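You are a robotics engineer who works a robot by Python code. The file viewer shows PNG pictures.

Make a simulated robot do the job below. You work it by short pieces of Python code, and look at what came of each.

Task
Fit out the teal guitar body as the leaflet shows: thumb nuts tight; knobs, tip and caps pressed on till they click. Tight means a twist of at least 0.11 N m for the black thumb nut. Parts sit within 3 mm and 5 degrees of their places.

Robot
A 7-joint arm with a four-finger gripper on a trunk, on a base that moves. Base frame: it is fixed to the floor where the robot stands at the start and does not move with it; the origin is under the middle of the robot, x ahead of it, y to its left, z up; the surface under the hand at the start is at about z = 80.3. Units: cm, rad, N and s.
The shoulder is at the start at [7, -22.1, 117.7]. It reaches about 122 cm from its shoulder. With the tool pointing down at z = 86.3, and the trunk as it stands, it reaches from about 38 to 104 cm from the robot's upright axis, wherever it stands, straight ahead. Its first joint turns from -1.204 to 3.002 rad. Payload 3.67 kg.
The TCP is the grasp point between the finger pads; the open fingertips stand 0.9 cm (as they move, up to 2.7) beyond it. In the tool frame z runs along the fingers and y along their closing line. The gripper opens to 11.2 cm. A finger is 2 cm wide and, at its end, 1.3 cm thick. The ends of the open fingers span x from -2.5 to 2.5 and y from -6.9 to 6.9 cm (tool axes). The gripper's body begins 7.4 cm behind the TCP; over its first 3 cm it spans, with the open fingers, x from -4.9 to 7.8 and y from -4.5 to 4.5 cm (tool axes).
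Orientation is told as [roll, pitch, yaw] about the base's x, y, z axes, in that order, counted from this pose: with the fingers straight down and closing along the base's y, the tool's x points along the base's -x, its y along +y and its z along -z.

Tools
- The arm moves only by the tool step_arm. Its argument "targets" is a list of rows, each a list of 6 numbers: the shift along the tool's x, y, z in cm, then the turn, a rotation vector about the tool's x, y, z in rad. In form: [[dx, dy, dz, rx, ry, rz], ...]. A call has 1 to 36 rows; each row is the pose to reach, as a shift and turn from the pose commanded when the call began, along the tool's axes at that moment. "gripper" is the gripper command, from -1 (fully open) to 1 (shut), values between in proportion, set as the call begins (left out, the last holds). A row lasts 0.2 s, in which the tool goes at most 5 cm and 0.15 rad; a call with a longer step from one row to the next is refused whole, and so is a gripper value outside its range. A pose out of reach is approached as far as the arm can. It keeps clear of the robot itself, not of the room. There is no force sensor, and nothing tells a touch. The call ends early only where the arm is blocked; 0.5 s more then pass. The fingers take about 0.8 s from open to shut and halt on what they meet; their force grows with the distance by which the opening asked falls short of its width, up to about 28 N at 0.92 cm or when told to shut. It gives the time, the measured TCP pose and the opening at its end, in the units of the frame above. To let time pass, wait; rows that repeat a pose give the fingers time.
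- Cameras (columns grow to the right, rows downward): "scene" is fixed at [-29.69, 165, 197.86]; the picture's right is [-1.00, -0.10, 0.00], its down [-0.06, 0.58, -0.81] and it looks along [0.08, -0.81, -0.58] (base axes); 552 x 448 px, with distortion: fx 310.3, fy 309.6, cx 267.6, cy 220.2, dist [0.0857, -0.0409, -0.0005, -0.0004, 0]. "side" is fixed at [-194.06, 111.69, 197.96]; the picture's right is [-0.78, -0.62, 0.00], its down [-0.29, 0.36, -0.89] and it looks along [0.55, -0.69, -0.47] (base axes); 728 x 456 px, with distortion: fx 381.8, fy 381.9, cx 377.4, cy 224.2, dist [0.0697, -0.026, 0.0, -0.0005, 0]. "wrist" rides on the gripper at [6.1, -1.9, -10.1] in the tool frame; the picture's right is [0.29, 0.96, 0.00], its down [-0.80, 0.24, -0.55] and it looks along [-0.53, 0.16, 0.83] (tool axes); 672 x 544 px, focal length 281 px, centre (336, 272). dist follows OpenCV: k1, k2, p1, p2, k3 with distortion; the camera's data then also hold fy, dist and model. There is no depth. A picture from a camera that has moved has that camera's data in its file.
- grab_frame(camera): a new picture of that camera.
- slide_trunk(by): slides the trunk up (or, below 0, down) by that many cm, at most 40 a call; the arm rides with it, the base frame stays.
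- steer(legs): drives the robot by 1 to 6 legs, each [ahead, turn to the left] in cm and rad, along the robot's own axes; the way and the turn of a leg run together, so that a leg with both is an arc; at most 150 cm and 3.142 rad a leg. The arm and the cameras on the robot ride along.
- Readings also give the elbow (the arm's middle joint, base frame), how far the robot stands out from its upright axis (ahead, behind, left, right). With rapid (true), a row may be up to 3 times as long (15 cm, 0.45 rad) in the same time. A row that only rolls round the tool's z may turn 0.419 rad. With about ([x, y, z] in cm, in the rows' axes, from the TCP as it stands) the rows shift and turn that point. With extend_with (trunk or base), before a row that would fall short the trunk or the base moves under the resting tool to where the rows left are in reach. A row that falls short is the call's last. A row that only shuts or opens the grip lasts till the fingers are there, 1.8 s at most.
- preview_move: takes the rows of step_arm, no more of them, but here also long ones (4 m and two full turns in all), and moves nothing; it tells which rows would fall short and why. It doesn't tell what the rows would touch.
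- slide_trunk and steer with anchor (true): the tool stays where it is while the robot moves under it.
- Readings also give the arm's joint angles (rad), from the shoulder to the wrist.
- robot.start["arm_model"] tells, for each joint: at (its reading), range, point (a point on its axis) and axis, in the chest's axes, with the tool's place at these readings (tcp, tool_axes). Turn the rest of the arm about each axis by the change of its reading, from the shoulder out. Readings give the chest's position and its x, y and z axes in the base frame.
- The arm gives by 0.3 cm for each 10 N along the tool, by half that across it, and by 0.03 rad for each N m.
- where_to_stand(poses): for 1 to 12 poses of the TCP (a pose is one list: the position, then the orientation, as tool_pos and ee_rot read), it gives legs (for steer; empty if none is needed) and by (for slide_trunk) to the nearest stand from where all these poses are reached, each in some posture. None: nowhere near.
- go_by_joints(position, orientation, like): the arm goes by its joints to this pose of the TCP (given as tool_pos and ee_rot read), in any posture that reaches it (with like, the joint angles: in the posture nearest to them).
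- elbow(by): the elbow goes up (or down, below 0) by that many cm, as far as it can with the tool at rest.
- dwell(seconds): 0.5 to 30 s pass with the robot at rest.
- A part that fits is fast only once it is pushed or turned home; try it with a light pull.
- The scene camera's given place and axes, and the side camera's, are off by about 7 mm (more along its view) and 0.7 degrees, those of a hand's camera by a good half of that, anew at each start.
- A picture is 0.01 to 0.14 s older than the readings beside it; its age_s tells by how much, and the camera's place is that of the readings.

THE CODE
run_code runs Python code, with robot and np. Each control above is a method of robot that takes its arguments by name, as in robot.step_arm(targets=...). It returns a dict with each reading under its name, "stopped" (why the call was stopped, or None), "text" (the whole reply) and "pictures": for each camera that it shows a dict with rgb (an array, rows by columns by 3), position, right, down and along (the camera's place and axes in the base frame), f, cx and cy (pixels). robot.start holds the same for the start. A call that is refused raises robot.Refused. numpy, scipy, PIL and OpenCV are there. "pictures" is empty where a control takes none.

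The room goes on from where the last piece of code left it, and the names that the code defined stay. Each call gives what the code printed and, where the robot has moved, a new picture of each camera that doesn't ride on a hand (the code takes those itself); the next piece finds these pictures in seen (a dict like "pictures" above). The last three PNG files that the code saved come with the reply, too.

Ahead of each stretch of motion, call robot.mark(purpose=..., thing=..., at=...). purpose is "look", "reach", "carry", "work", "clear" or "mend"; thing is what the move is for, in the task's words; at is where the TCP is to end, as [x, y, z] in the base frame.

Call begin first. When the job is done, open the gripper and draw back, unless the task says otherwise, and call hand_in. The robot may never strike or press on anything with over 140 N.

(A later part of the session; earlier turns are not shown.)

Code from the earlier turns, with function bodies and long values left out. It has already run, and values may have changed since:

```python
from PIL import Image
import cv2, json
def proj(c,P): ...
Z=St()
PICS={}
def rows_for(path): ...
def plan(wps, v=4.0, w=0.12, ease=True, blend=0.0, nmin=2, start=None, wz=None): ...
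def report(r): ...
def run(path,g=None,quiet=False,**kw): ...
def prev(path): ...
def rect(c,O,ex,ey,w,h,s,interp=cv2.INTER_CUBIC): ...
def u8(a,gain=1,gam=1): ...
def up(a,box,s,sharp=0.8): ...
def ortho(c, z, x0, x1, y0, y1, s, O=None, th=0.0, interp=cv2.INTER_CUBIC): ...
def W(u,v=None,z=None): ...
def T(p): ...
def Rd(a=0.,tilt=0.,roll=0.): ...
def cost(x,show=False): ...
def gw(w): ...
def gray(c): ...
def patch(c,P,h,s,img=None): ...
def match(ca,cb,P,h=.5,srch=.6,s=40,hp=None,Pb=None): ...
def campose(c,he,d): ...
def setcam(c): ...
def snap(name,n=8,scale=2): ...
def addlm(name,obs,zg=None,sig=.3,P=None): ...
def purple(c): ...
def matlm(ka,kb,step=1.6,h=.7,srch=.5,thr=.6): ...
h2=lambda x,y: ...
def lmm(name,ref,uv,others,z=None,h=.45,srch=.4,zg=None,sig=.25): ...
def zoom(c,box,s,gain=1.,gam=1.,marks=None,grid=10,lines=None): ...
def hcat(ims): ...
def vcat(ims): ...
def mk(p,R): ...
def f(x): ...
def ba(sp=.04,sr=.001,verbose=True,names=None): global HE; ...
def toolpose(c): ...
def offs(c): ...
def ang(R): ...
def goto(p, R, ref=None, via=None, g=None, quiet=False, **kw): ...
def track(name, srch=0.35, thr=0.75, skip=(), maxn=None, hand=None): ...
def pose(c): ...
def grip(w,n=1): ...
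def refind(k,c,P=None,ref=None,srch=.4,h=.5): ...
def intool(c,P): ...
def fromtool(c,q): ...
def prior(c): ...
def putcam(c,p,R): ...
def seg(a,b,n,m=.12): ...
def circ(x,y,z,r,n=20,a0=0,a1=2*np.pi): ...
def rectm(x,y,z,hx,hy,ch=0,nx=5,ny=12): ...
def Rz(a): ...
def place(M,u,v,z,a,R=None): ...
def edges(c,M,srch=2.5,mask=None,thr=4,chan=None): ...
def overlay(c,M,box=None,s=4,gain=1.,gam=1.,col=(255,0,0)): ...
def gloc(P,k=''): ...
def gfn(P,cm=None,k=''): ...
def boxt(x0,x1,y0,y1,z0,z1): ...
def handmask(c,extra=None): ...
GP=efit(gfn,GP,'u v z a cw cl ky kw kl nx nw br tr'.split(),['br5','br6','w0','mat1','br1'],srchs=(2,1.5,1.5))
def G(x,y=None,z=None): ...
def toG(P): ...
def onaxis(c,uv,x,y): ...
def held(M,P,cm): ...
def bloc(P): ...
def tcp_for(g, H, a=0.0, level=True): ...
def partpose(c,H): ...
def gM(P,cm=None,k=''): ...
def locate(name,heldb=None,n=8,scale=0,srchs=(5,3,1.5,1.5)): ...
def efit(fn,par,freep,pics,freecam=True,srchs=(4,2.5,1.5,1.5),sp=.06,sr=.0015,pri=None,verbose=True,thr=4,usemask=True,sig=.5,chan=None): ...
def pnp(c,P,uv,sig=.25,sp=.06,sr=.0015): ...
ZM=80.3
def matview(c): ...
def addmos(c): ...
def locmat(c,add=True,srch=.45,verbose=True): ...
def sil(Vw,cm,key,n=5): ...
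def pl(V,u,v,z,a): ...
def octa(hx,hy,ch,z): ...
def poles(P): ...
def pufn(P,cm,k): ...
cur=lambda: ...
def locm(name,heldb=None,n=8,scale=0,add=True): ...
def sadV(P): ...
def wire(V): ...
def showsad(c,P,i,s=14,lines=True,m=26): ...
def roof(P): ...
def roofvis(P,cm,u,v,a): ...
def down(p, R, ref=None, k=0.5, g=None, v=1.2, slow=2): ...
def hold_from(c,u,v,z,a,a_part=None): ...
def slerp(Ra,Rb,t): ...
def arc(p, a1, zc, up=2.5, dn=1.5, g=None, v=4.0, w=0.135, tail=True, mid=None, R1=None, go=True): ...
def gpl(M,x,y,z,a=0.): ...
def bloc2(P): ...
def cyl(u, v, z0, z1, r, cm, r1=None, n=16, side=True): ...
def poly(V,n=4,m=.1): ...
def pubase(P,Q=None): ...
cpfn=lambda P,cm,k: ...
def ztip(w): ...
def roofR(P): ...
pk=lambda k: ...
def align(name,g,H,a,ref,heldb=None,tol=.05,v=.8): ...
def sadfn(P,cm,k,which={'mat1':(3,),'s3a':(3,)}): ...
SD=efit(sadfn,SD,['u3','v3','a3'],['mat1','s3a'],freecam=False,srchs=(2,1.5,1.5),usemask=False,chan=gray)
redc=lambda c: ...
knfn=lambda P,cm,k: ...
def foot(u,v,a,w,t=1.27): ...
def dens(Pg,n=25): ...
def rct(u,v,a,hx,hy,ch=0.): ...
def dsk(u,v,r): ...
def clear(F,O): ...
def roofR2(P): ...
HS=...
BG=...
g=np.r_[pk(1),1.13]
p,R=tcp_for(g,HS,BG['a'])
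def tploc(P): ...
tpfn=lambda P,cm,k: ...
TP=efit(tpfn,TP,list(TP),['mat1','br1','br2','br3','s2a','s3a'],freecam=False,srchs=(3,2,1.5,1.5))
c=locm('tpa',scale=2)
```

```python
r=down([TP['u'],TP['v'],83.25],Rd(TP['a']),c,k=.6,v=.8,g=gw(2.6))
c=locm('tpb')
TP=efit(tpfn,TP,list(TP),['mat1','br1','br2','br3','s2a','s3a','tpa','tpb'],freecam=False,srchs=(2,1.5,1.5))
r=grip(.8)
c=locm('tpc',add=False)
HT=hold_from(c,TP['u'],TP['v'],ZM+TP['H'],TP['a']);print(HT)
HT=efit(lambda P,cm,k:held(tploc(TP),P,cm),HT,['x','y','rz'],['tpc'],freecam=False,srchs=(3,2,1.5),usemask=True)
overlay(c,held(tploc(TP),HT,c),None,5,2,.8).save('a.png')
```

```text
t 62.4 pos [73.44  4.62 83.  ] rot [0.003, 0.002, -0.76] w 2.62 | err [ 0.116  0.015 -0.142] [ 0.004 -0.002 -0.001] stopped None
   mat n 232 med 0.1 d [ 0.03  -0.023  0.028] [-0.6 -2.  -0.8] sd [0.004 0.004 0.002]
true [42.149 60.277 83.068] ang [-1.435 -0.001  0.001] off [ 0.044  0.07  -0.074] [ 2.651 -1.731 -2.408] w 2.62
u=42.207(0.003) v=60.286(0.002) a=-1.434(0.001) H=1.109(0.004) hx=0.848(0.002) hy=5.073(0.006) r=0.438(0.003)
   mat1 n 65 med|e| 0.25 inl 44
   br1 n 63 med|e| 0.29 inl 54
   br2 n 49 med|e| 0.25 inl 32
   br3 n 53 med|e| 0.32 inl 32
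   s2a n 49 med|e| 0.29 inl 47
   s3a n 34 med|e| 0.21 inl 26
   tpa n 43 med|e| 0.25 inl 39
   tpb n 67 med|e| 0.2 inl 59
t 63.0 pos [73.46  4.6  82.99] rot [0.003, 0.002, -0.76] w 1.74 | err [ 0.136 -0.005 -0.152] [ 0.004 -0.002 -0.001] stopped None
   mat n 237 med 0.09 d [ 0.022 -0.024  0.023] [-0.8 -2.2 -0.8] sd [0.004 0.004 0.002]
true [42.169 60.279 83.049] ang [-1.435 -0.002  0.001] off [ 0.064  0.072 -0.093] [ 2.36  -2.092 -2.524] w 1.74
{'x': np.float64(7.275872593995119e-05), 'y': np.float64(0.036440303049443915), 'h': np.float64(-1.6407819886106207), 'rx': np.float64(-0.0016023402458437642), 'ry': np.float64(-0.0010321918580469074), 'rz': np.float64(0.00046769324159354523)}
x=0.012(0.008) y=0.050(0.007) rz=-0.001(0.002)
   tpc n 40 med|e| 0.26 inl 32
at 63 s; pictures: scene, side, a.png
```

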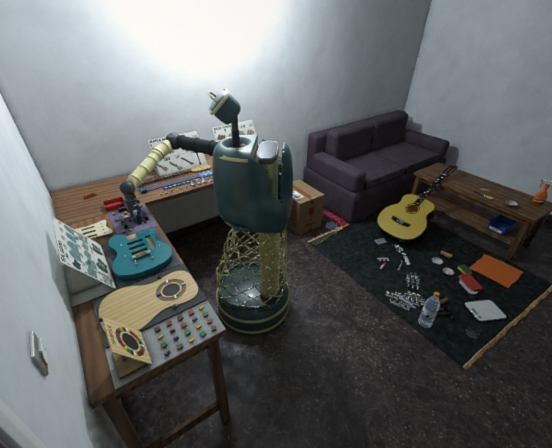

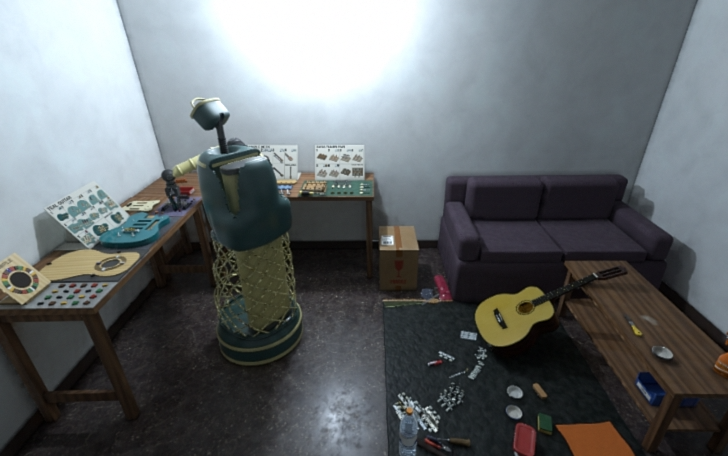

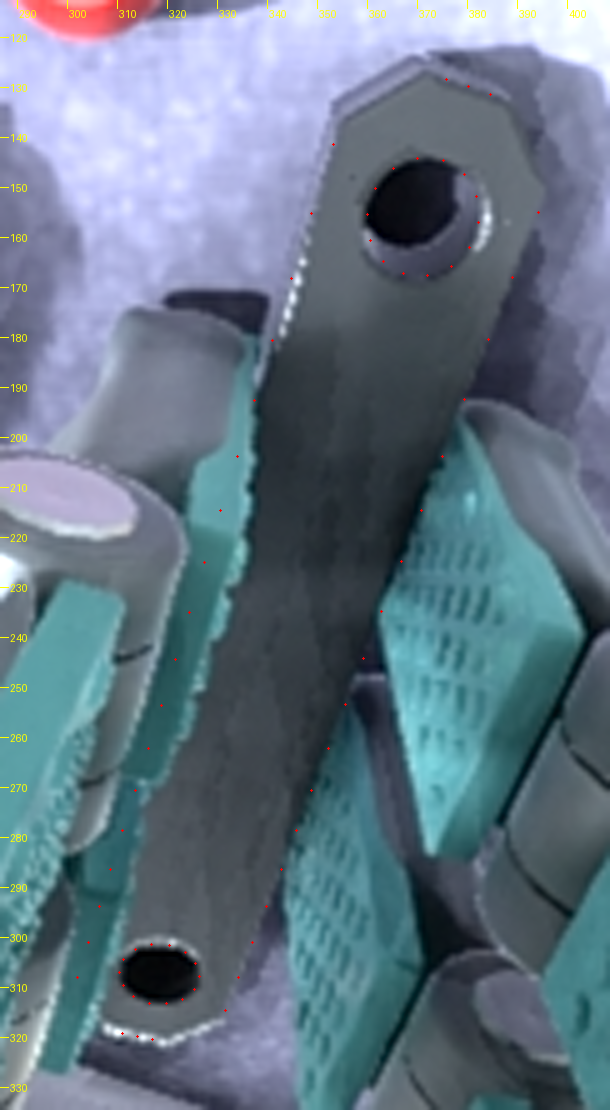

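```python
HT.update(x=.018)
p,R=tcp_for([-15,0,2.9+1.1],HT,0);print(p,ang(R))
robot.mark(purpose='carry',thing='tailpiece',at=list(map(float,W(p-[0,0,2.2]))))
r=arc(p,ang(R)[0],91.6,up=3.5,R1=R)
HB=[boxt(-5.1,5.1,-.9,.9,1.6,2.8)]
GM=gloc(GP)[:-80]
c=locate('tpd',HB,scale=2)
H2=efit(lambda P,cm,k:held(tploc(TP)[-28:],P,cm),HT,['x','y','rz'],['tpd'],freecam=False,srchs=(2,1.5),usemask=False)
print(partpose(c,HT),partpose(c,H2))
overlay(c,np.r_[held(tploc(TP),HT,c),gpl(circ(0,0,0,.27),-15,-4.1,2.55)],(340,120,400,180),9,2,.8).save('a.png')
```

```text
[-4.895 67.559 89.873] [ 0.01  -0.002  0.001]
t 66.7 pos [50.   45.98 89.95] rot [0.002, 0.0, 0.679] w 1.74 | err [0.224 0.04  0.077] [-0.     0.002 -0.004] stopped None
   tpd n 73 med|e| 0.14 inl 73 d [-0.012 -0.06  -0.045] [-1.  -0.4 -0.5] sd [0.02  0.023 0.026]
true [-4.853 67.729 89.923] ang [ 0.006 -0.     0.001] off [0.043 0.17  0.05 ] [-1.411 -0.177 -4.464] w 1.74
x=0.024(0.009) y=0.055(0.009) rz=0.002(0.002)
   tpd n 28 med|e| 0.24 inl 22
(array([-14.955,   0.167,   4.05 ]), array([-0.001, -0.   , -0.004])) (array([-14.949,   0.173,   4.05 ]), array([-0.001, -0.   , -0.001]))
at 67 s; pictures: scene, side, tpd.png, a.png
```

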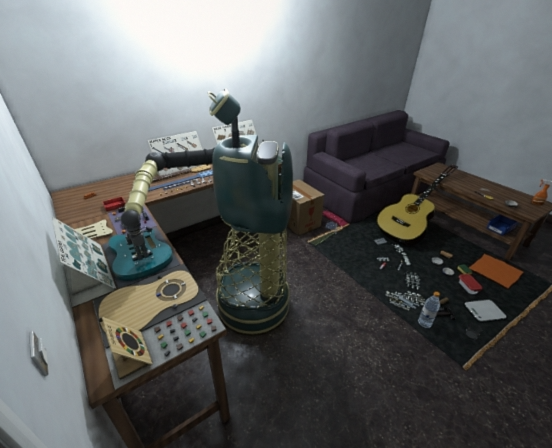

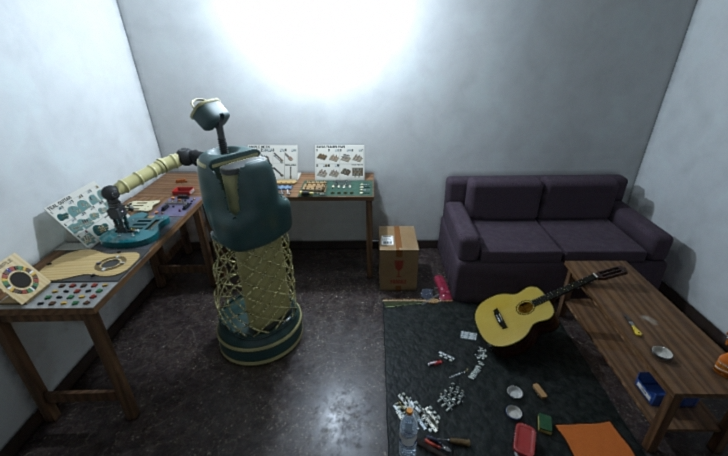

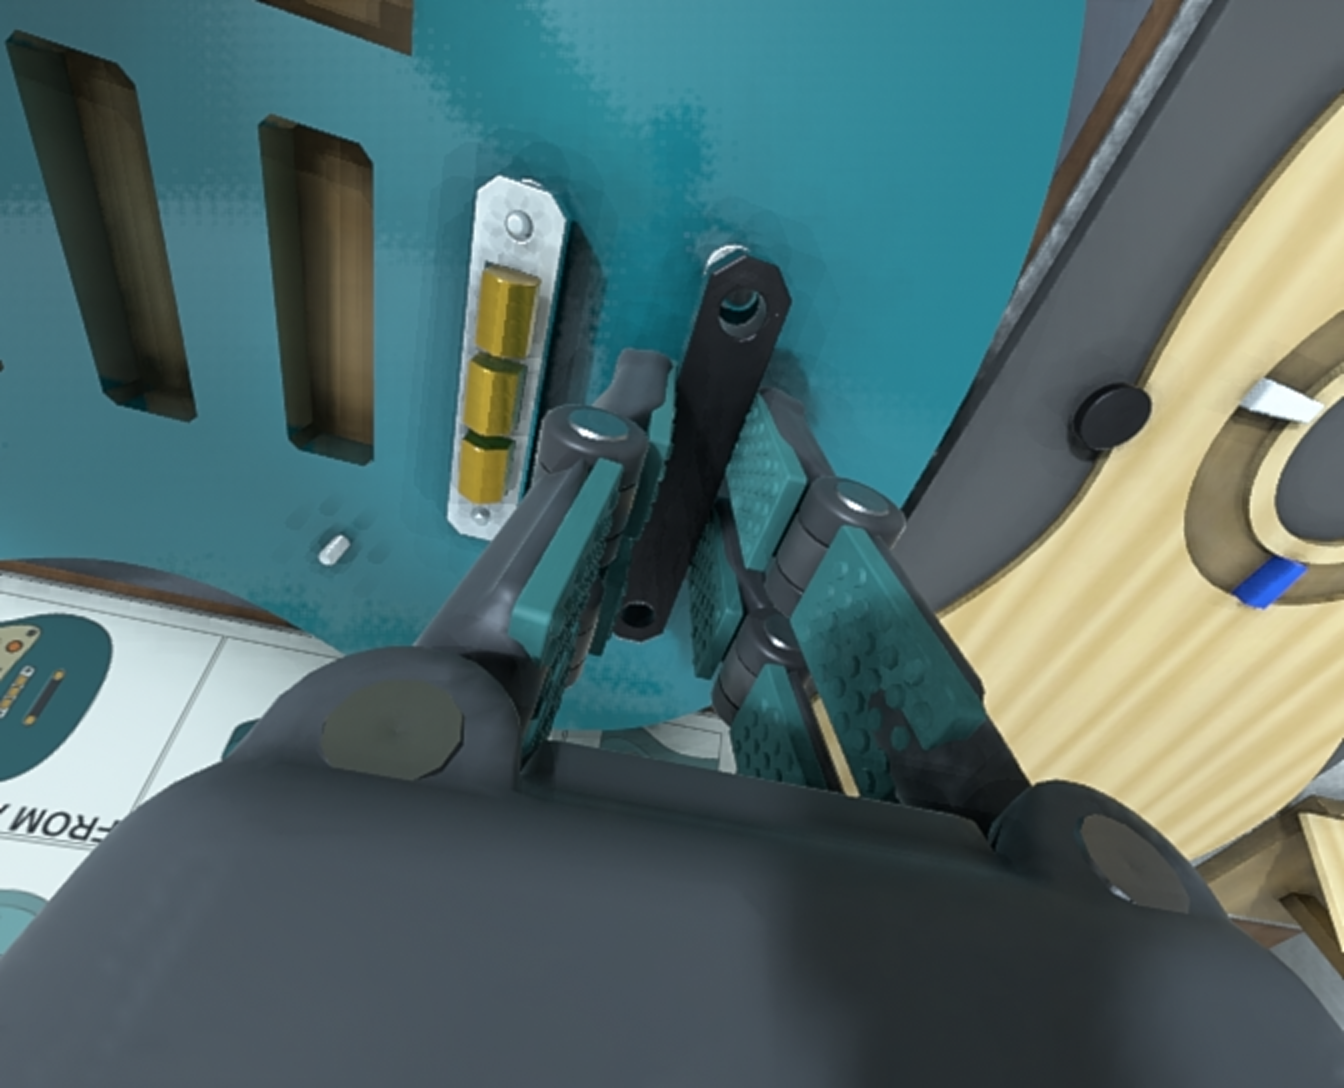

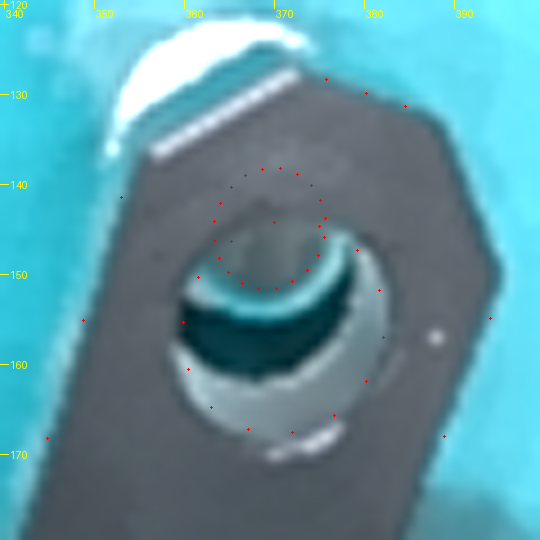

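```python
HT=H2
c,e=align('tpe',np.array([-15,0,2.65+1.1]),HT,0,c,HB)
if e<.09:
    c,e=align('tpf',np.array([-15,0,.66+1.1]),HT,0,c,HB,v=.45)
H2=efit(lambda P,cm,k:held(tploc(TP),P,cm),HT,['x','y','h','rz'],[list(PICS)[-1]],freecam=False,srchs=(2,1.5),usemask=False)
overlay(c,np.r_[held(tploc(TP),HT,c)],(280,100,420,340),5,1.6,.8).save('a.png')
```

```text
tpe n 73 med|e| 0.12 inl 73 d [ 0.005  0.029 -0.047] [-0.3 -0.4 -0.1] sd [0.019 0.022 0.026]
true [-4.84  67.46  89.537] ang [ 0.006 -0.001 -0.   ] off [ 0.105  0.077 -0.036] [-2.133 -1.331 -5.431] w 1.74
  part [-14.937  -0.095   3.664] [-0.001 -0.001 -0.001] miss [ 0.063 -0.095 -0.086]
x=0.031(0.006) y=0.034(0.008) h=-1.621(0.020) rz=-0.002(0.002)
   tpe n 62 med|e| 0.29 inl 47
at 68 s; pictures: scene, side, a.png
```

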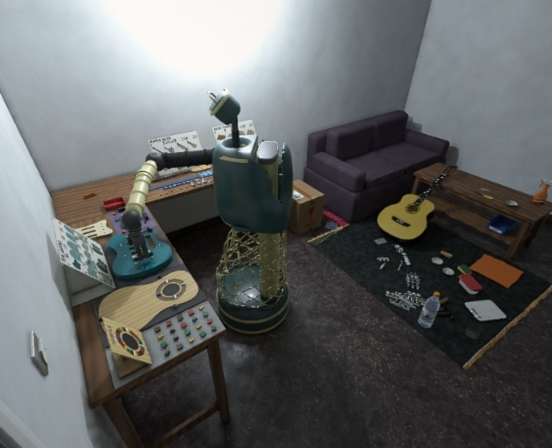

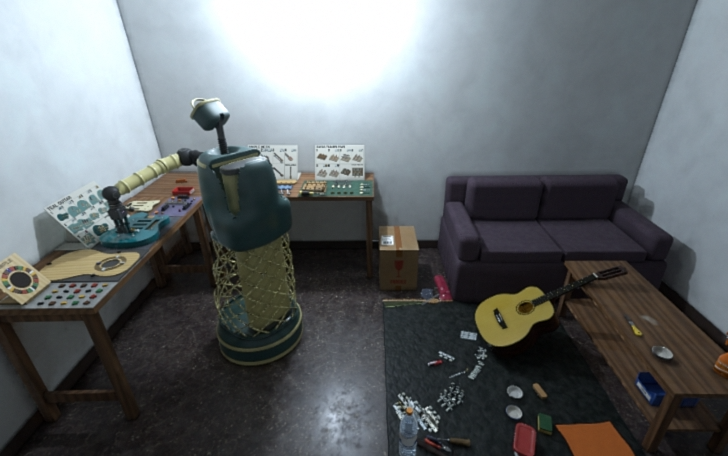

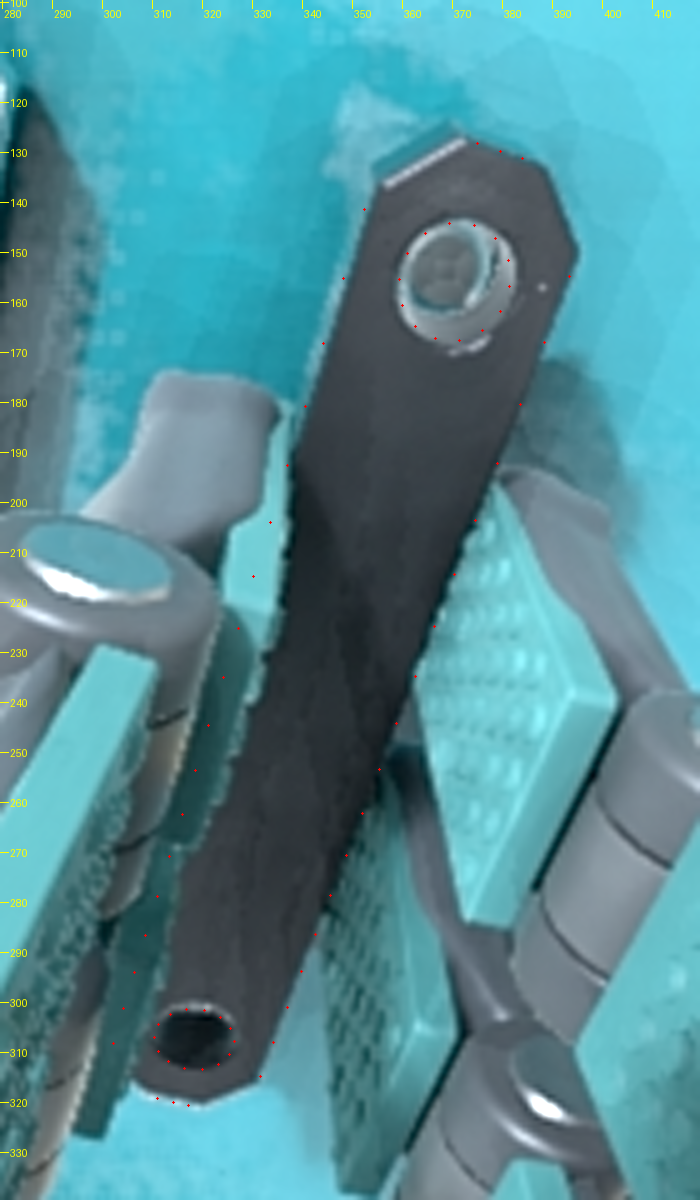

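```python
def seat(name,g,H,a,ref,heldb=None,k=.8,v=.4,first=.12):
    # take out the miss in the first row, then go straight down
    p,R=tcp_for(g,H,a);dp,dR=offs(ref);pc,Rc_=toolpose(ref)
    pt=W(p)-dp;miss=W(p)-pc;pt[:2]-=(1-k)*miss[:2]
    Rt=dR.T@R;p1=np.r_[pt[:2],Z.p[2]-first]
    run([(p1,Rt)]+plan([(pt,Rt)],v=v,start=(p1,Rt)),quiet=True)
    c=locate(name,heldb);q,rv=partpose(c,H);print('  part',q,rv,'miss',q-g);return c
c=seat('tpf',np.array([-15,0,.66+1.1]),HT,0,c,HB,v=.5)
H2=efit(lambda P,cm,k:held(tploc(TP),P,cm),HT,['x','y','h','rz'],['tpf'],freecam=False,srchs=(2,1.5),usemask=False)
overlay(c,np.r_[held(tploc(TP),HT,c)],(280,100,420,340),5,1.3,.8).save('a.png')
```

```text
tpf n 59 med|e| 0.13 inl 59 d [0.006 0.027 0.052] [ 0.3 -1.3 -0.5] sd [0.017 0.022 0.025]
true [-4.871 67.471 87.716] ang [ 0.006 -0.001 -0.   ] off [0.122 0.013 0.048] [-2.425 -2.647 -5.9  ] w 1.74
  part [-14.969  -0.083   1.844] [-0.    -0.001 -0.   ] miss [ 0.031 -0.083  0.084]
x=0.055(0.007) y=0.028(0.009) h=-1.512(0.022) rz=-0.002(0.002)
   tpf n 54 med|e| 0.39 inl 40
at 69 s; pictures: scene, side, a.png
```

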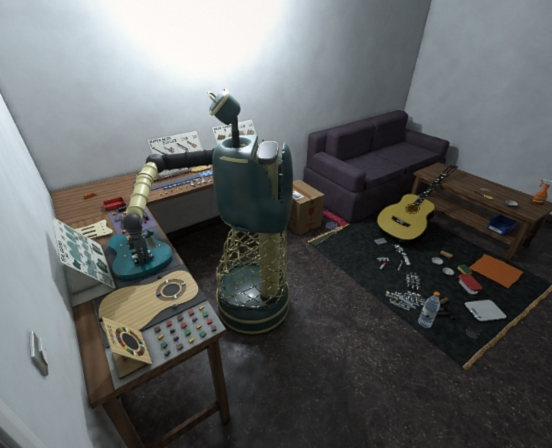

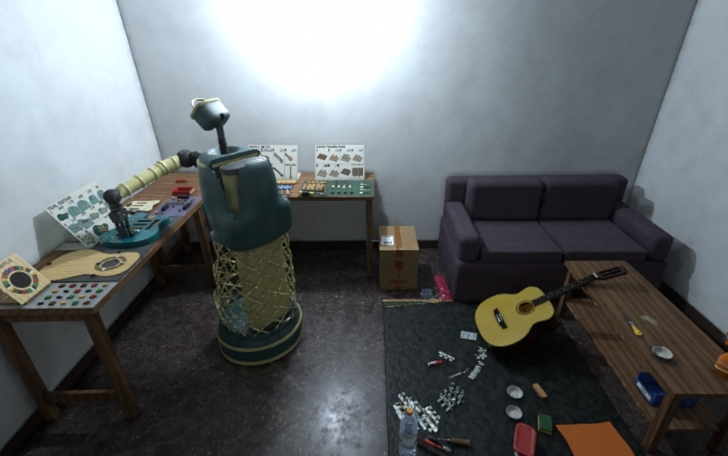

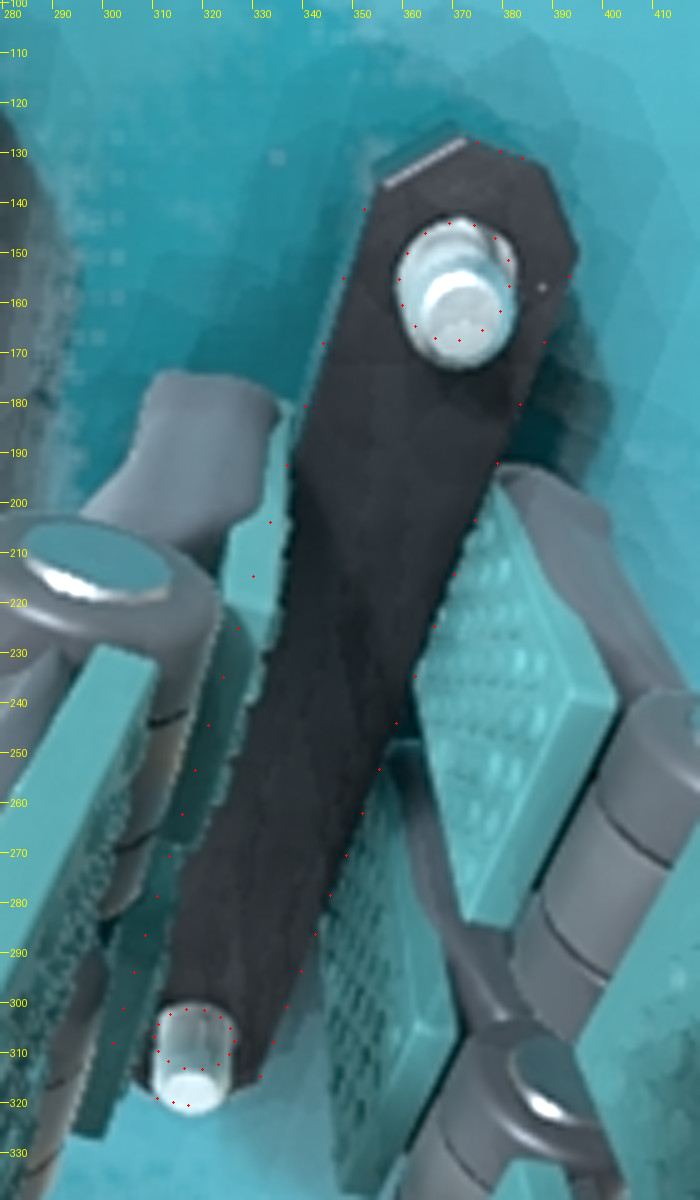

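```python
robot.mark(purpose='clear',thing='tailpiece',at=list(map(float,Z.p+[0,0,3])))
r=grip(2.4)
c=locate('tpg',[]);
TG=dict(x=-15,y=0,z=1.8,a=0)
TG=efit(lambda P,cm,k:gpl(tploc(TP)[:-28],P['x'],P['y'],P['z'],P['a']),TG,list(TG),['tpg'],freecam=False,srchs=(2.5,1.5,1.5),usemask=True)
CA=dict(r=.75,rt=.73,h=.95,u1=33.76,v1=66.63,u2=57.96,v2=55.23)
cw_={'mat1':(1,2),'br1':(1,),'br2':(1,),'br3':(1,),'s2a':(2,),'s1a':(1,),'tpa':(1,),'tpb':(1,),'s1b':(1,)}
cafn=lambda P,cm,k:np.concatenate([cyl(P[f'u{i}'],P[f'v{i}'],ZM,ZM+P['h'],P['r'],cm,P['rt']) for i in cw_[k]])
CA=efit(cafn,CA,list(CA),list(cw_),freecam=False,srchs=(3,2,1.5),usemask=False)
hcat([overlay(PICS[k],cyl(CA[f'u{i}'],CA[f'v{i}'],ZM,ZM+CA['h'],CA['r'],PICS[k],CA['rt']),None,6,1.3,.8) for k,i in(('br3',1),('tpb',1),('s1b',1),('s2a',2))]).save('a.png')
hcat([zoom(PICS['tpb'],(270,50,340,130),7,1.2,.8),zoom(PICS['br3'],(260,115,320,180),7,1.2,.8),zoom(PICS['s3b'],(10,40,130,130),6,2,.8)]).save('b.png')
```

```text
t 69.7 pos [49.67 45.85 87.7 ] rot [0.001, 0.001, 0.688] w 2.33 | err [ 0.034 -0.104  0.032] [-0.004  0.003  0.003] stopped None
   tpg n 57 med|e| 0.12 inl 57 d [-0.009 -0.018 -0.023] [-0.4 -0.4 -1. ] sd [0.017 0.022 0.025]
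true [-4.884 67.477 87.636] ang [0.016 0.001 0.001] off [ 0.11   0.02  -0.033] [-4.616 -1.837  3.256] w 2.33
x=-14.972(0.020) y=-0.012(0.101) z=1.859(0.100) a=-0.006(0.002)
   tpg n 17 med|e| 0.13 inl 16
r=0.728(0.003) rt=0.720(0.002) h=1.033(0.007) u1=33.771(0.003) v1=66.638(0.004) u2=57.894(0.010) v2=55.331(0.009)
   mat1 n 57 med|e| 0.14 inl 49
   br1 n 31 med|e| 0.1 inl 28
   br2 n 30 med|e| 0.16 inl 29
   br3 n 32 med|e| 0.2 inl 30
   s2a n 32 med|e| 0.13 inl 30
   s1a n 30 med|e| 0.2 inl 28
   tpa n 30 med|e| 0.13 inl 30
   tpb n 32 med|e| 0.2 inl 30
   s1b n 31 med|e| 0.3 inl 31
at 70 s; pictures: scene, side, a.png, b.png
```

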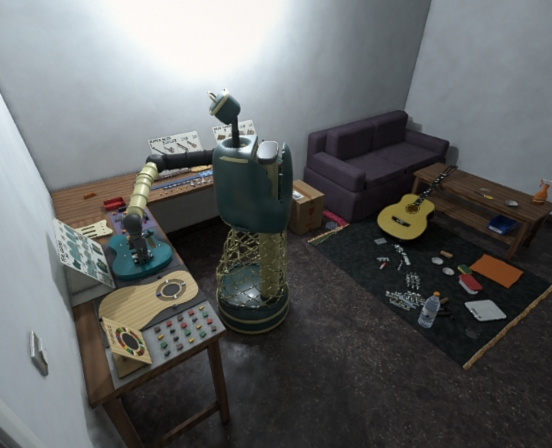

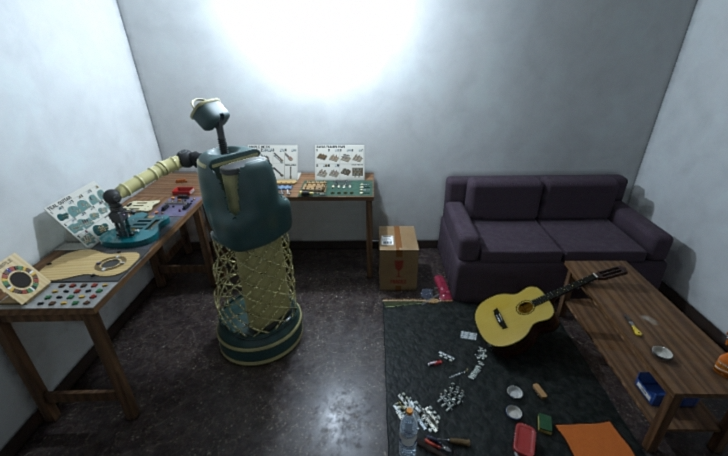

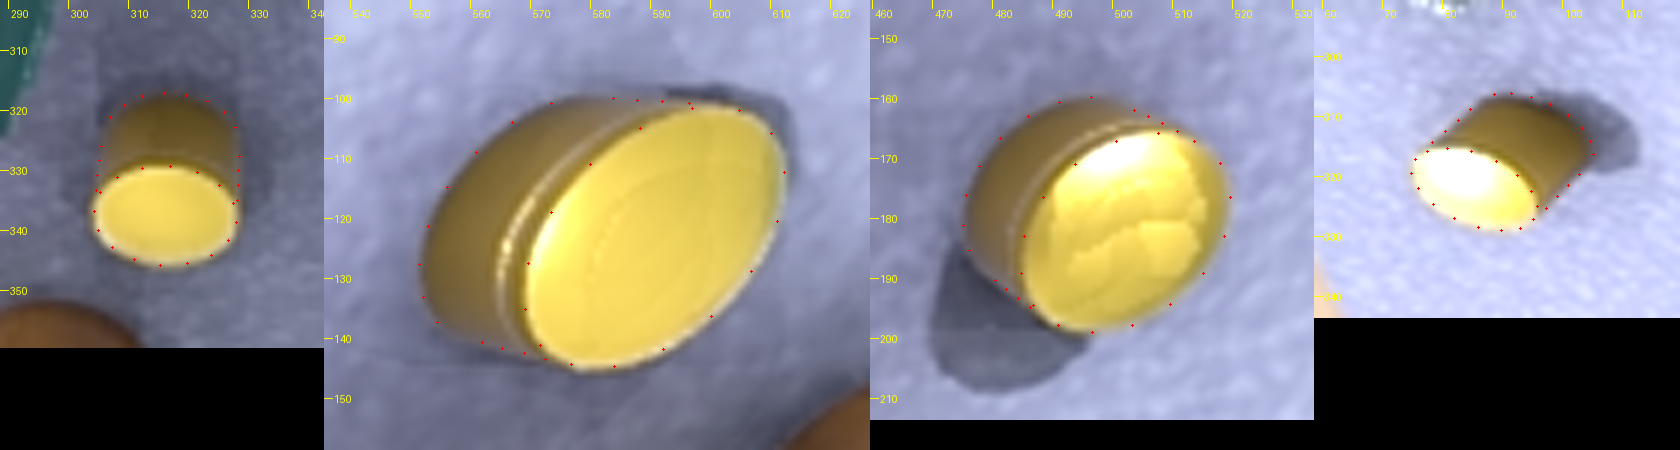

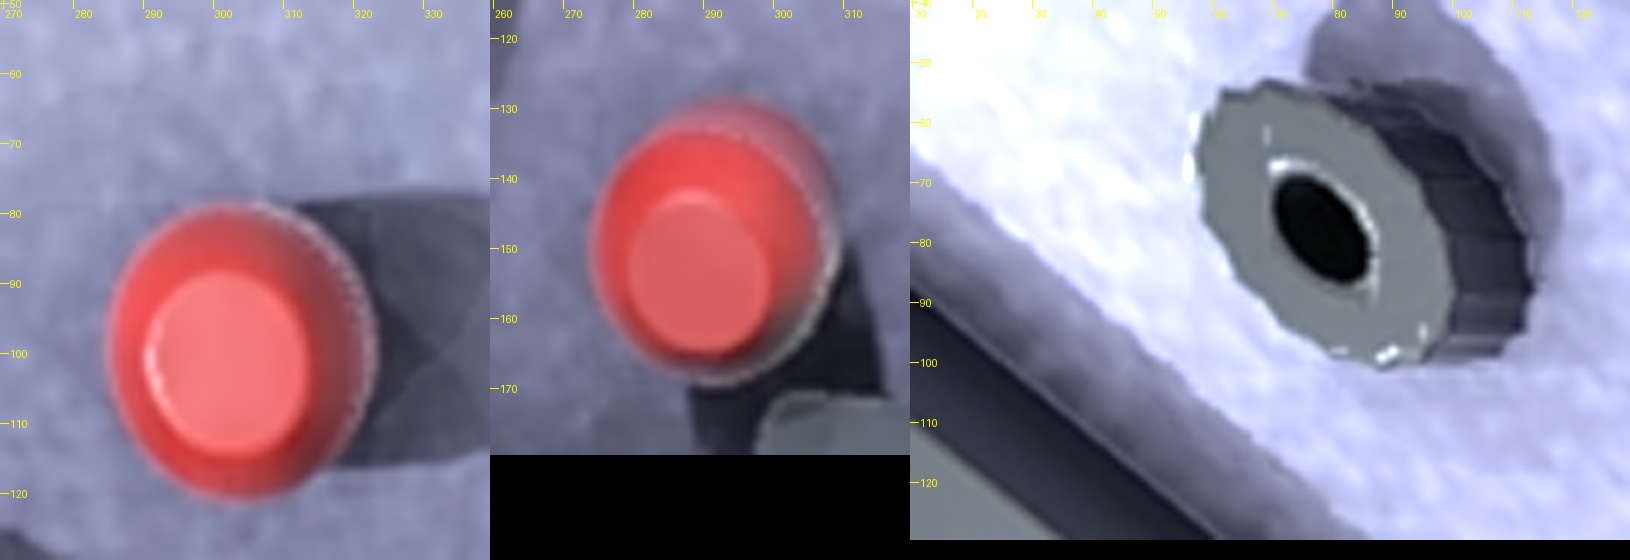

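```python
def gview(c,z=0,x0=-25,x1=20,y0=-17,y1=17,s=32,mask=True):
    X,Y=np.meshgrid(x0+np.arange(int((x1-x0)*s))/s,y1-np.arange(int((y1-y0)*s))/s)
    P=G(np.stack([X,Y,0*X+z],-1).reshape(-1,3));fr=((P-c['position'])@c['along']>2).reshape(X.shape)
    uv=proj(c,P).reshape(X.shape+(2,)).astype(np.float32)
    im=cv2.remap(c['f32'].astype(np.float32),uv[...,0],uv[...,1],cv2.INTER_CUBIC)
    m=(cv2.remap((1-handmask(c)*mask).astype(np.float32),uv[...,0],uv[...,1],cv2.INTER_LINEAR)>.99)&fr
    return im,m
acc=0;wt=0
for k,w_ in(('w0',1),('mat1',1),('br5',3),('br6',3),('s1d',2),('s2d',3),('br1',1),('br7',2)):
    im,m=gview(PICS[k]);acc=acc+im*m[...,None]*w_;wt=wt+m*w_
Image.fromarray(u8(acc/(wt[...,None]+1e-6),1.2)).save('a.png')
```

```text
at 70 s; pictures: a.png
```

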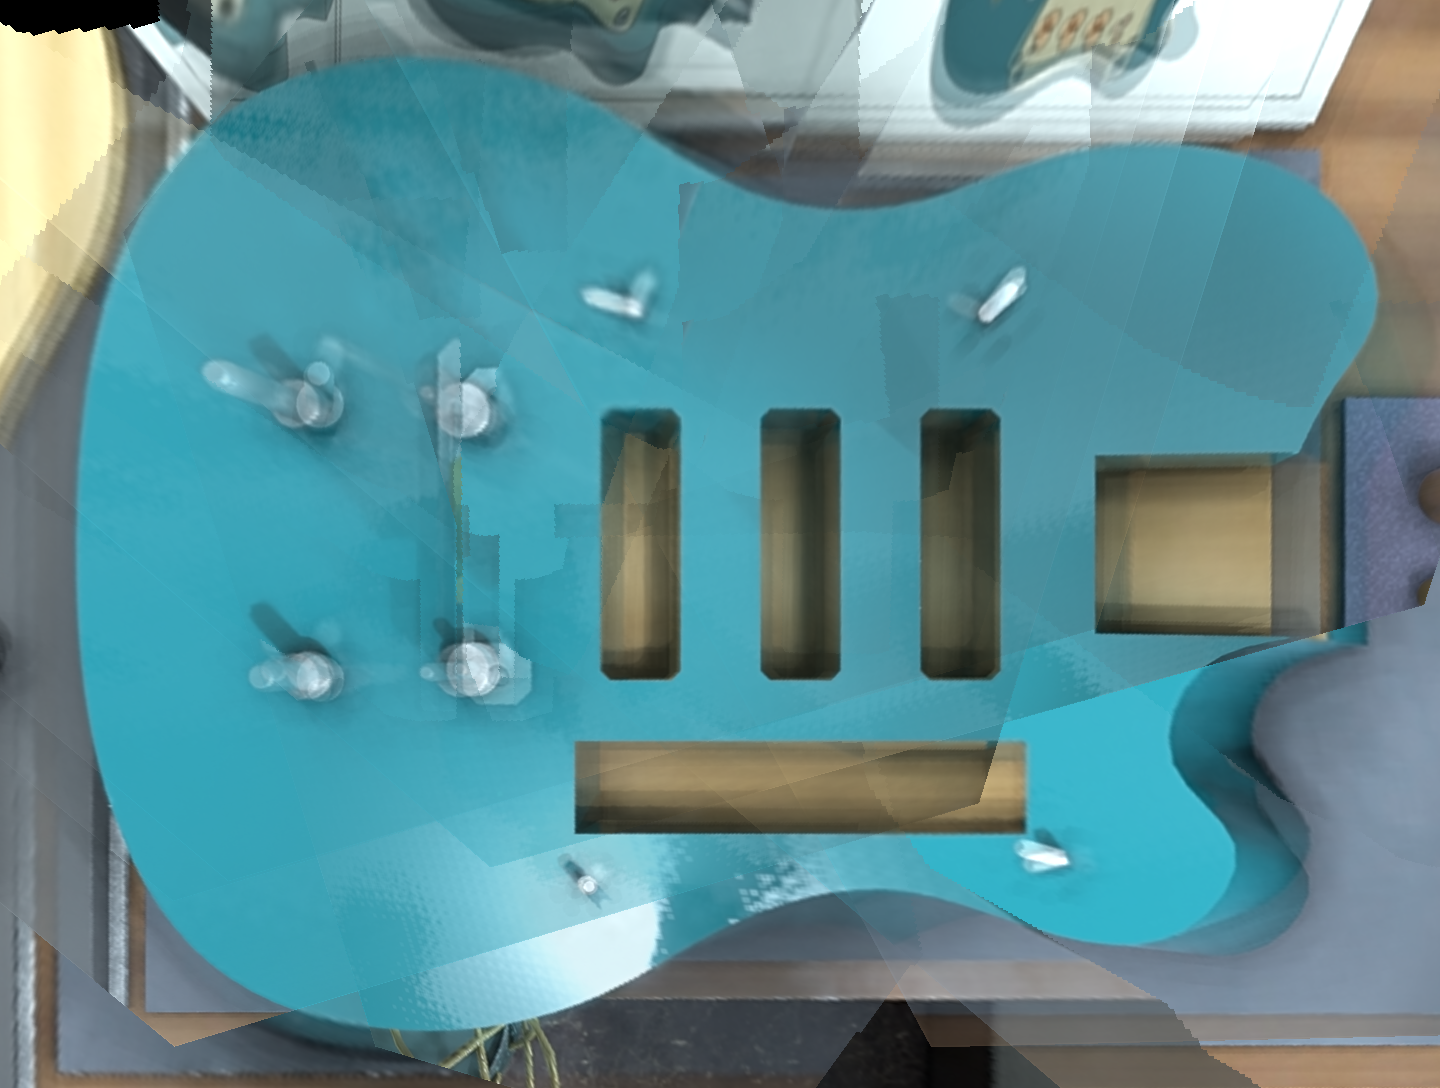

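```python
from scipy.interpolate import splprep,splev
pts=np.array([(1302,450),(1335,385),(1377,300),(1350,225),(1280,168),(1160,143),(1050,160),(950,192),(855,209),(750,190),(650,133),(550,83),(430,57),(320,72),(215,125),(135,225),(92,340),(77,540),(92,750),(135,865),(210,962),(320,1017),(430,1030),(550,1008),(660,963),(760,912),(880,889),(980,908),(1060,937),(1140,945),(1205,918),(1235,860),(1210,808),(1172,745),(1190,680),(1250,645)])
xy=np.c_[-25+pts[:,0]/32,17-pts[:,1]/32]
def curve(xy,n,s=0,per=0):
    tck,u=splprep(xy.T,s=s,per=per);t=(np.arange(n)+.5)/n;P=np.array(splev(t,tck)).T;D=np.array(splev(t,tck,der=1)).T;D/=np.linalg.norm(D,axis=1)[:,None]
    return np.c_[P,np.zeros(n),D,np.zeros(n)]
def refine(M,tow,pics,srchs=(3,2,1.5),z=0,s=.01,per=0,chan=None):
    for sr_ in srchs:
        N=np.c_[M[:,4],-M[:,3],0*M[:,0]];vals=[[] for _ in M]
        for k in pics:
            c=PICS[k];Mw=tow(M,k);ok,q,n,g=edges(c,Mw,sr_,handmask(c),6,None if chan is None else chan(c))
            M2=M.copy();M2[:,:3]+=.05*N;uv=proj(c,Mw[:,:3]);sens=((proj(c,tow(M2,k)[:,:3])-uv)*n).sum(1)/.05;d=((q-uv)*n).sum(1)/sens
            for i in np.where(ok)[0]: vals[i].append((d[i],sens[i]**2))
        def wm(v):
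            v=np.array(sorted(v));cs=np.cumsum(v[:,1]);m=v[np.searchsorted(cs,cs[-1]/2),0];k=np.abs(v[:,0]-m)<.04;return np.average(v[k,0],weights=v[k,1])
        good=np.array([len(v)>0 for v in vals]);d=np.array([wm(v) if v else 0 for v in vals])
        P=(M[:,:3]+d[:,None]*N)[:,:2];M=curve(np.r_[P,P[:1]] if per else P,len(M),s=s,per=per)
    print('refined',good.sum(),len(M),np.abs(d).mean());return M
OUT=curve(xy,150)
OUT=refine(OUT,lambda M,k:gpl(M,0,0,0),['w0','mat1','br1','br5','br6','br7','br9','s1d','s1e','s2d','s2f','s3d','tpd','tpf'],s=.03)
GCAV=gloc(GP)[:-80]
GM=np.r_[GCAV,OUT[3:-3]]
for k in('tpg','s3f','s2g','s1f'): p0=PICS[k]['position'].copy();efit(gM,{},[],[k],srchs=(1.5,1.5));print(PICS[k]['position']-p0)
robot.mark(purpose='reach',thing='cap',at=list(map(float,W(CA['u1'],CA['v1'],83.2))))
r=arc([CA['u1'],CA['v1']-.05,85.5],0.,90.6,up=2.2,dn=3.5)
c=locm('c1a',scale=2)
```

```text
refined 150 150 0.013794324411851596
   tpg n 83 med|e| 0.13 inl 81 d [-0.013 -0.016 -0.001] [-0.6  0.1 -1.3] sd [0.014 0.02  0.007]
[-0.002  0.005  0.022]
   s3f n 100 med|e| 0.12 inl 98 d [ 0.032 -0.091 -0.082] [ 0.9 -2.  -1. ] sd [0.017 0.016 0.007]
[-0.029 -0.017  0.006]
   s2g n 156 med|e| 0.09 inl 153 d [-0.019  0.023 -0.107] [-0.6 -0.3 -0.8] sd [0.01  0.015 0.006]
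[0.002 0.005 0.001]
   s1f n 94 med|e| 0.13 inl 93 d [ 0.01  -0.051  0.058] [ 0.1 -0.1 -1.6] sd [0.023 0.023 0.009]
[ 0.004  0.001 -0.005]
t 72.9 pos [73.23 15.11 85.56] rot [0.0, 0.0, 0.673] w 2.37 | err [0.11  0.011 0.06 ] [ 0. -0. -0.] stopped None
   mat n 244 med 0.08 d [0.055 0.012 0.009] [-0.2 -1.7 -0.8] sd [0.006 0.008 0.004]
true [33.865 66.682 85.489] ang [-0.    -0.    -0.002] off [ 0.094  0.094 -0.011] [ 0.219 -2.078 -0.431] w 2.37
at 73 s; pictures: scene, side, c1a.png
```

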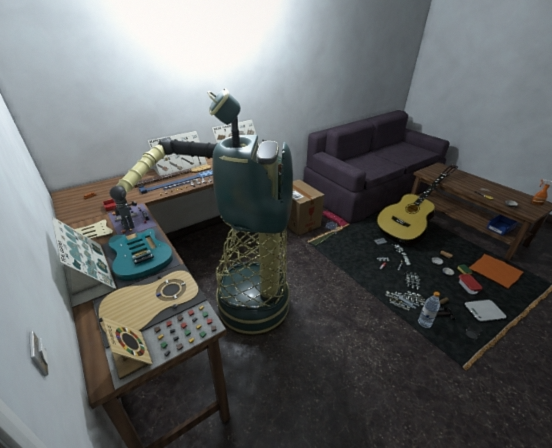

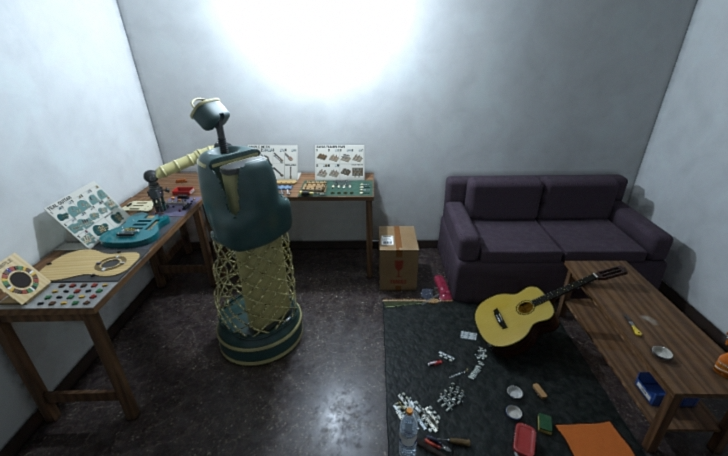

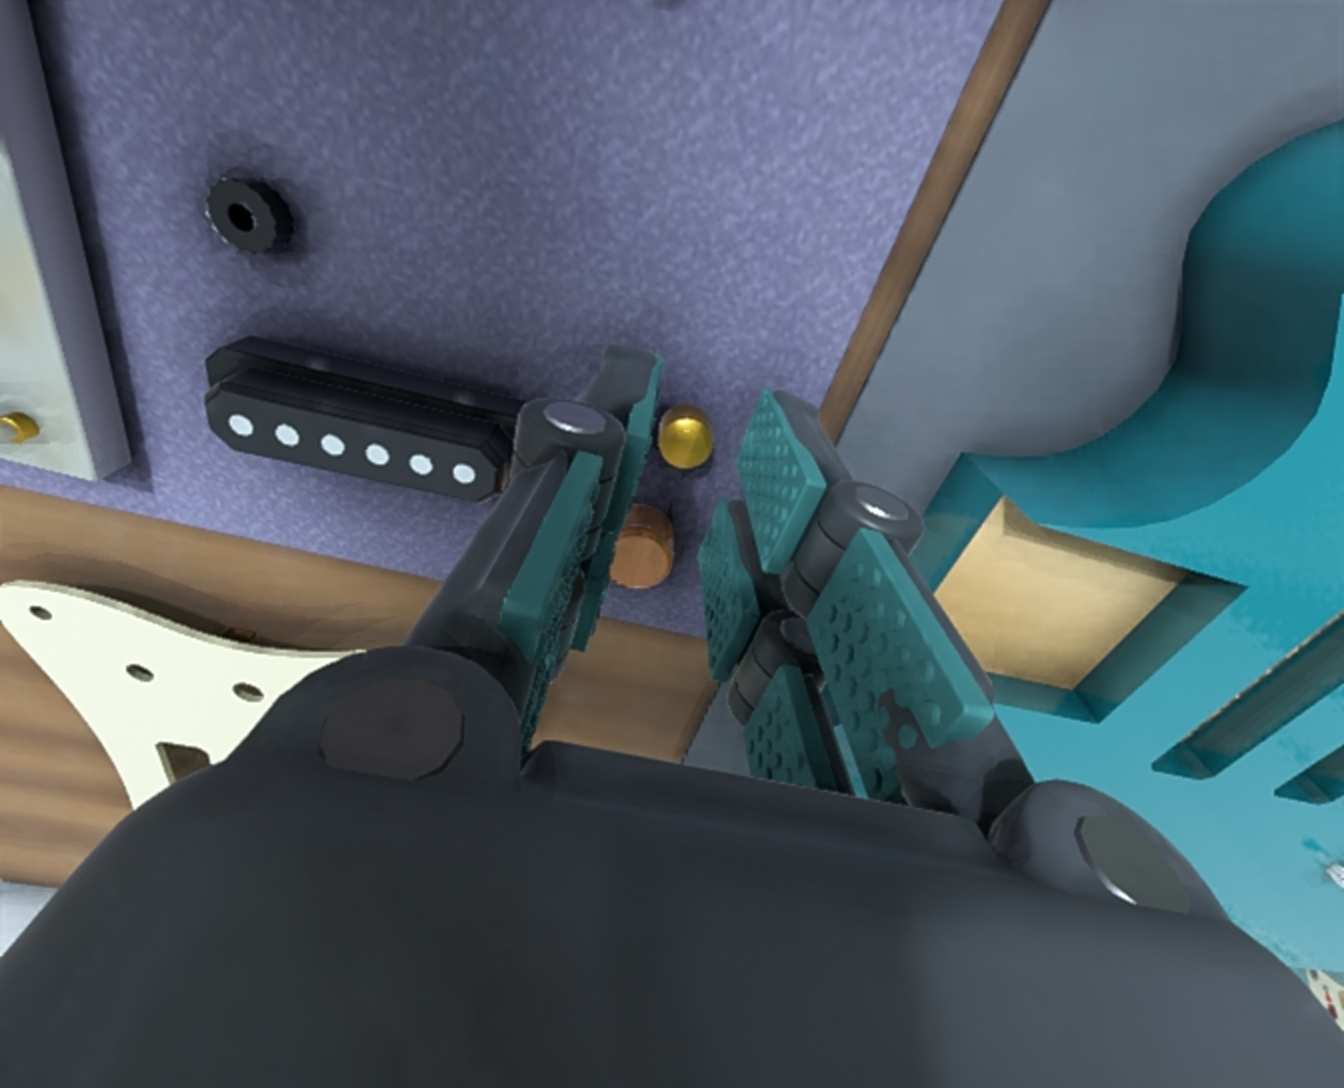

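```python
r=down([CA['u1']-.02,CA['v1'],83.25],Rd(0),c,k=.6,v=1.0)
c=locm('c1b')
print(intool(c,W(CA['u1'],CA['v1'],ZM)))
r=grip(0.)
c=locm('c1c',add=False)
def heldcyl(P,cm,C,part='all'):
    M=circ(0,0,C['h'],C['rt'],28) if part=='all' else circ(0,0,C['h'],C['rt'],20,np.pi/2-.1,1.5*np.pi+.1)
    return held(M,P,cm)
HCp=hold_from(c,CA['u1'],CA['v1'],ZM,0.);print(HCp)
HCp=efit(lambda P,cm,k:heldcyl(P,cm,CA,'half'),HCp,['x','y'],['c1c'],freecam=False,srchs=(3,2,1.5),usemask=False)
hcat([zoom(PICS['c1b'],(305,190,385,280),8,1.3,.8),overlay(c,heldcyl(HCp,c,CA),(305,190,385,280),8,1.3,.8)]).save('a.png')
```

```text
t 74.2 pos [73.34 15.18 83.14] rot [-0.001, 0.002, 0.673] w 2.37 | err [ 0.273  0.025 -0.116] [-0.003  0.    -0.   ] stopped None
   mat n 257 med 0.09 d [-0.054 -0.097  0.046] [-0.5 -2.1 -0. ] sd [0.003 0.006 0.003]
true [33.819 66.705 83.224] ang [-0.     0.    -0.003] off [ 0.124  0.123 -0.032] [-0.063 -3.976 -0.609] w 2.37
[0.066 0.056 2.924]
t 74.8 pos [73.35 15.16 83.11] rot [0.0, 0.002, 0.673] w 1.01 | err [ 0.283  0.005 -0.146] [-0.002  0.001 -0.   ] stopped None
   mat n 262 med 0.08 d [-0.056 -0.103  0.049] [-0.4 -2.3  0. ] sd [0.003 0.006 0.003]
true [33.843 66.692 83.193] ang [-0.     0.    -0.002] off [ 0.148  0.111 -0.063] [ 0.119 -3.602 -0.464] w 1.01
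{'x': np.float64(-0.07881435927364333), 'y': np.float64(-0.054301011413896906), 'h': np.float64(-2.893002909596383), 'rx': np.float64(1.2255877198435765e-05), 'ry': np.float64(0.0023553318500286334), 'rz': np.float64(0.00020517115697171772)}
x=0.005(0.011) y=-0.004(0.011)
   c1c n 20 med|e| 0.31 inl 14
at 75 s; pictures: scene, side, a.png
```

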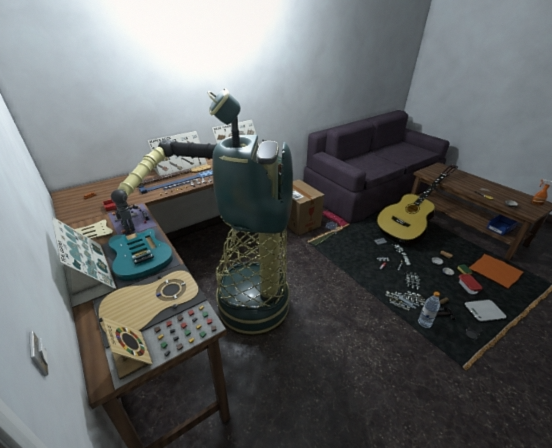

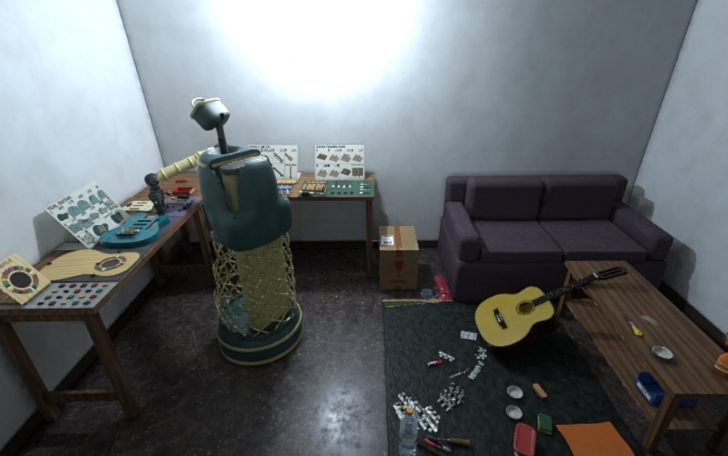

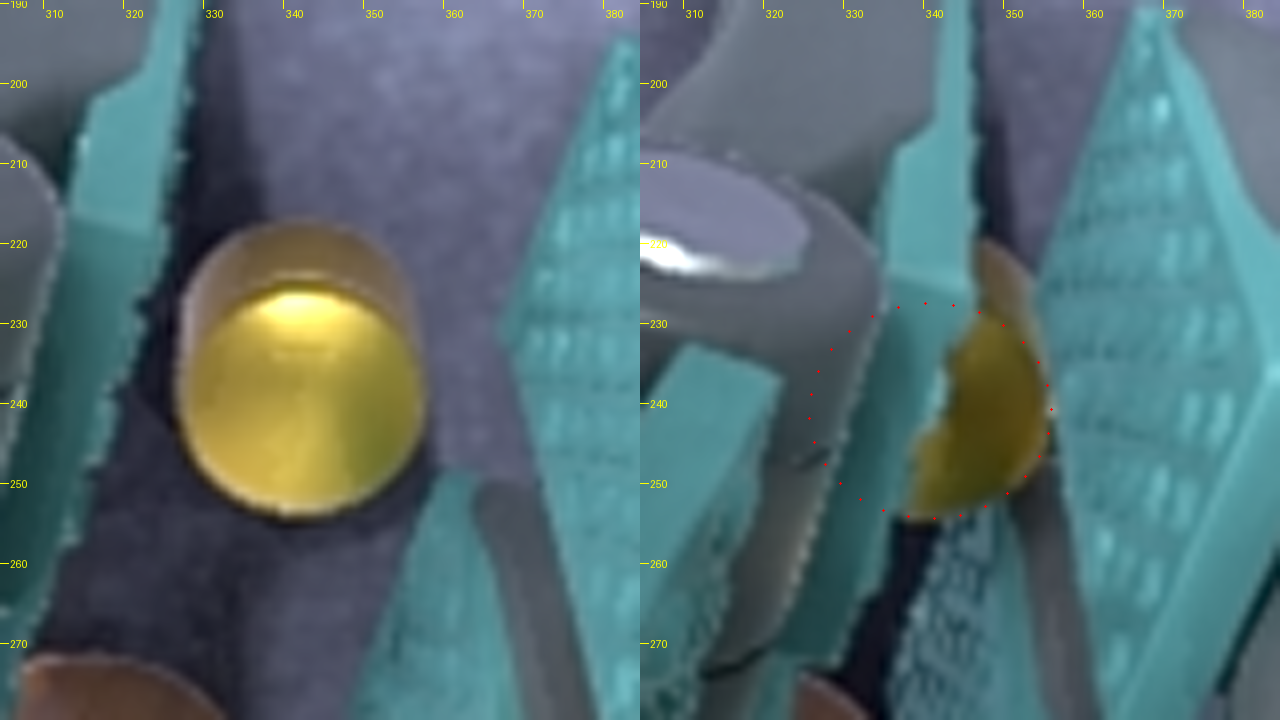

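```python
HCp.update(x=.015,y=0.,rx=0,ry=0,rz=0)
p,R=tcp_for([-15,4.1,2.9],HCp,0);print(p,ang(R))
robot.mark(purpose='carry',thing='cap',at=list(map(float,W(p-[0,0,1.1]))))
r=arc(p,ang(R)[0],91.4,up=3.5,R1=R)
GM=np.r_[GCAV,OUT[3:-3],circ(-15,-4.1,2.55,.28,14)]
c=locate('c1d',[],scale=2)
print(partpose(c,HCp))
hcat([overlay(c,np.r_[heldcyl(HCp,c,CA)],(305,190,385,280),8,1.3,.8),overlay(c,gpl(circ(0,0,0,.28),-15,-4.1,2.55),None,8)]).save('a.png')
```

```text
[-4.932 71.711 90.025] [0.009 0.    0.   ]
t 78.2 pos [52.91 48.79 90.  ] rot [0.003, 0.001, 0.68] w 1.01 | err [-0.091  0.234 -0.025] [ 0.002  0.003 -0.002] stopped None
   c1d n 92 med|e| 0.15 inl 86 d [ 0.012 -0.032  0.003] [ 0.5 -0.  -1.1] sd [0.015 0.017 0.008]
true [-5.092 71.758 90.003] ang [0.007 0.    0.003] off [-0.16   0.046 -0.022] [-0.071  2.999 -2.39 ] w 1.01
(array([-15.168,   4.148,   2.878]), array([-0.   ,  0.003, -0.002]))
at 78 s; pictures: scene, side, c1d.png, a.png
```

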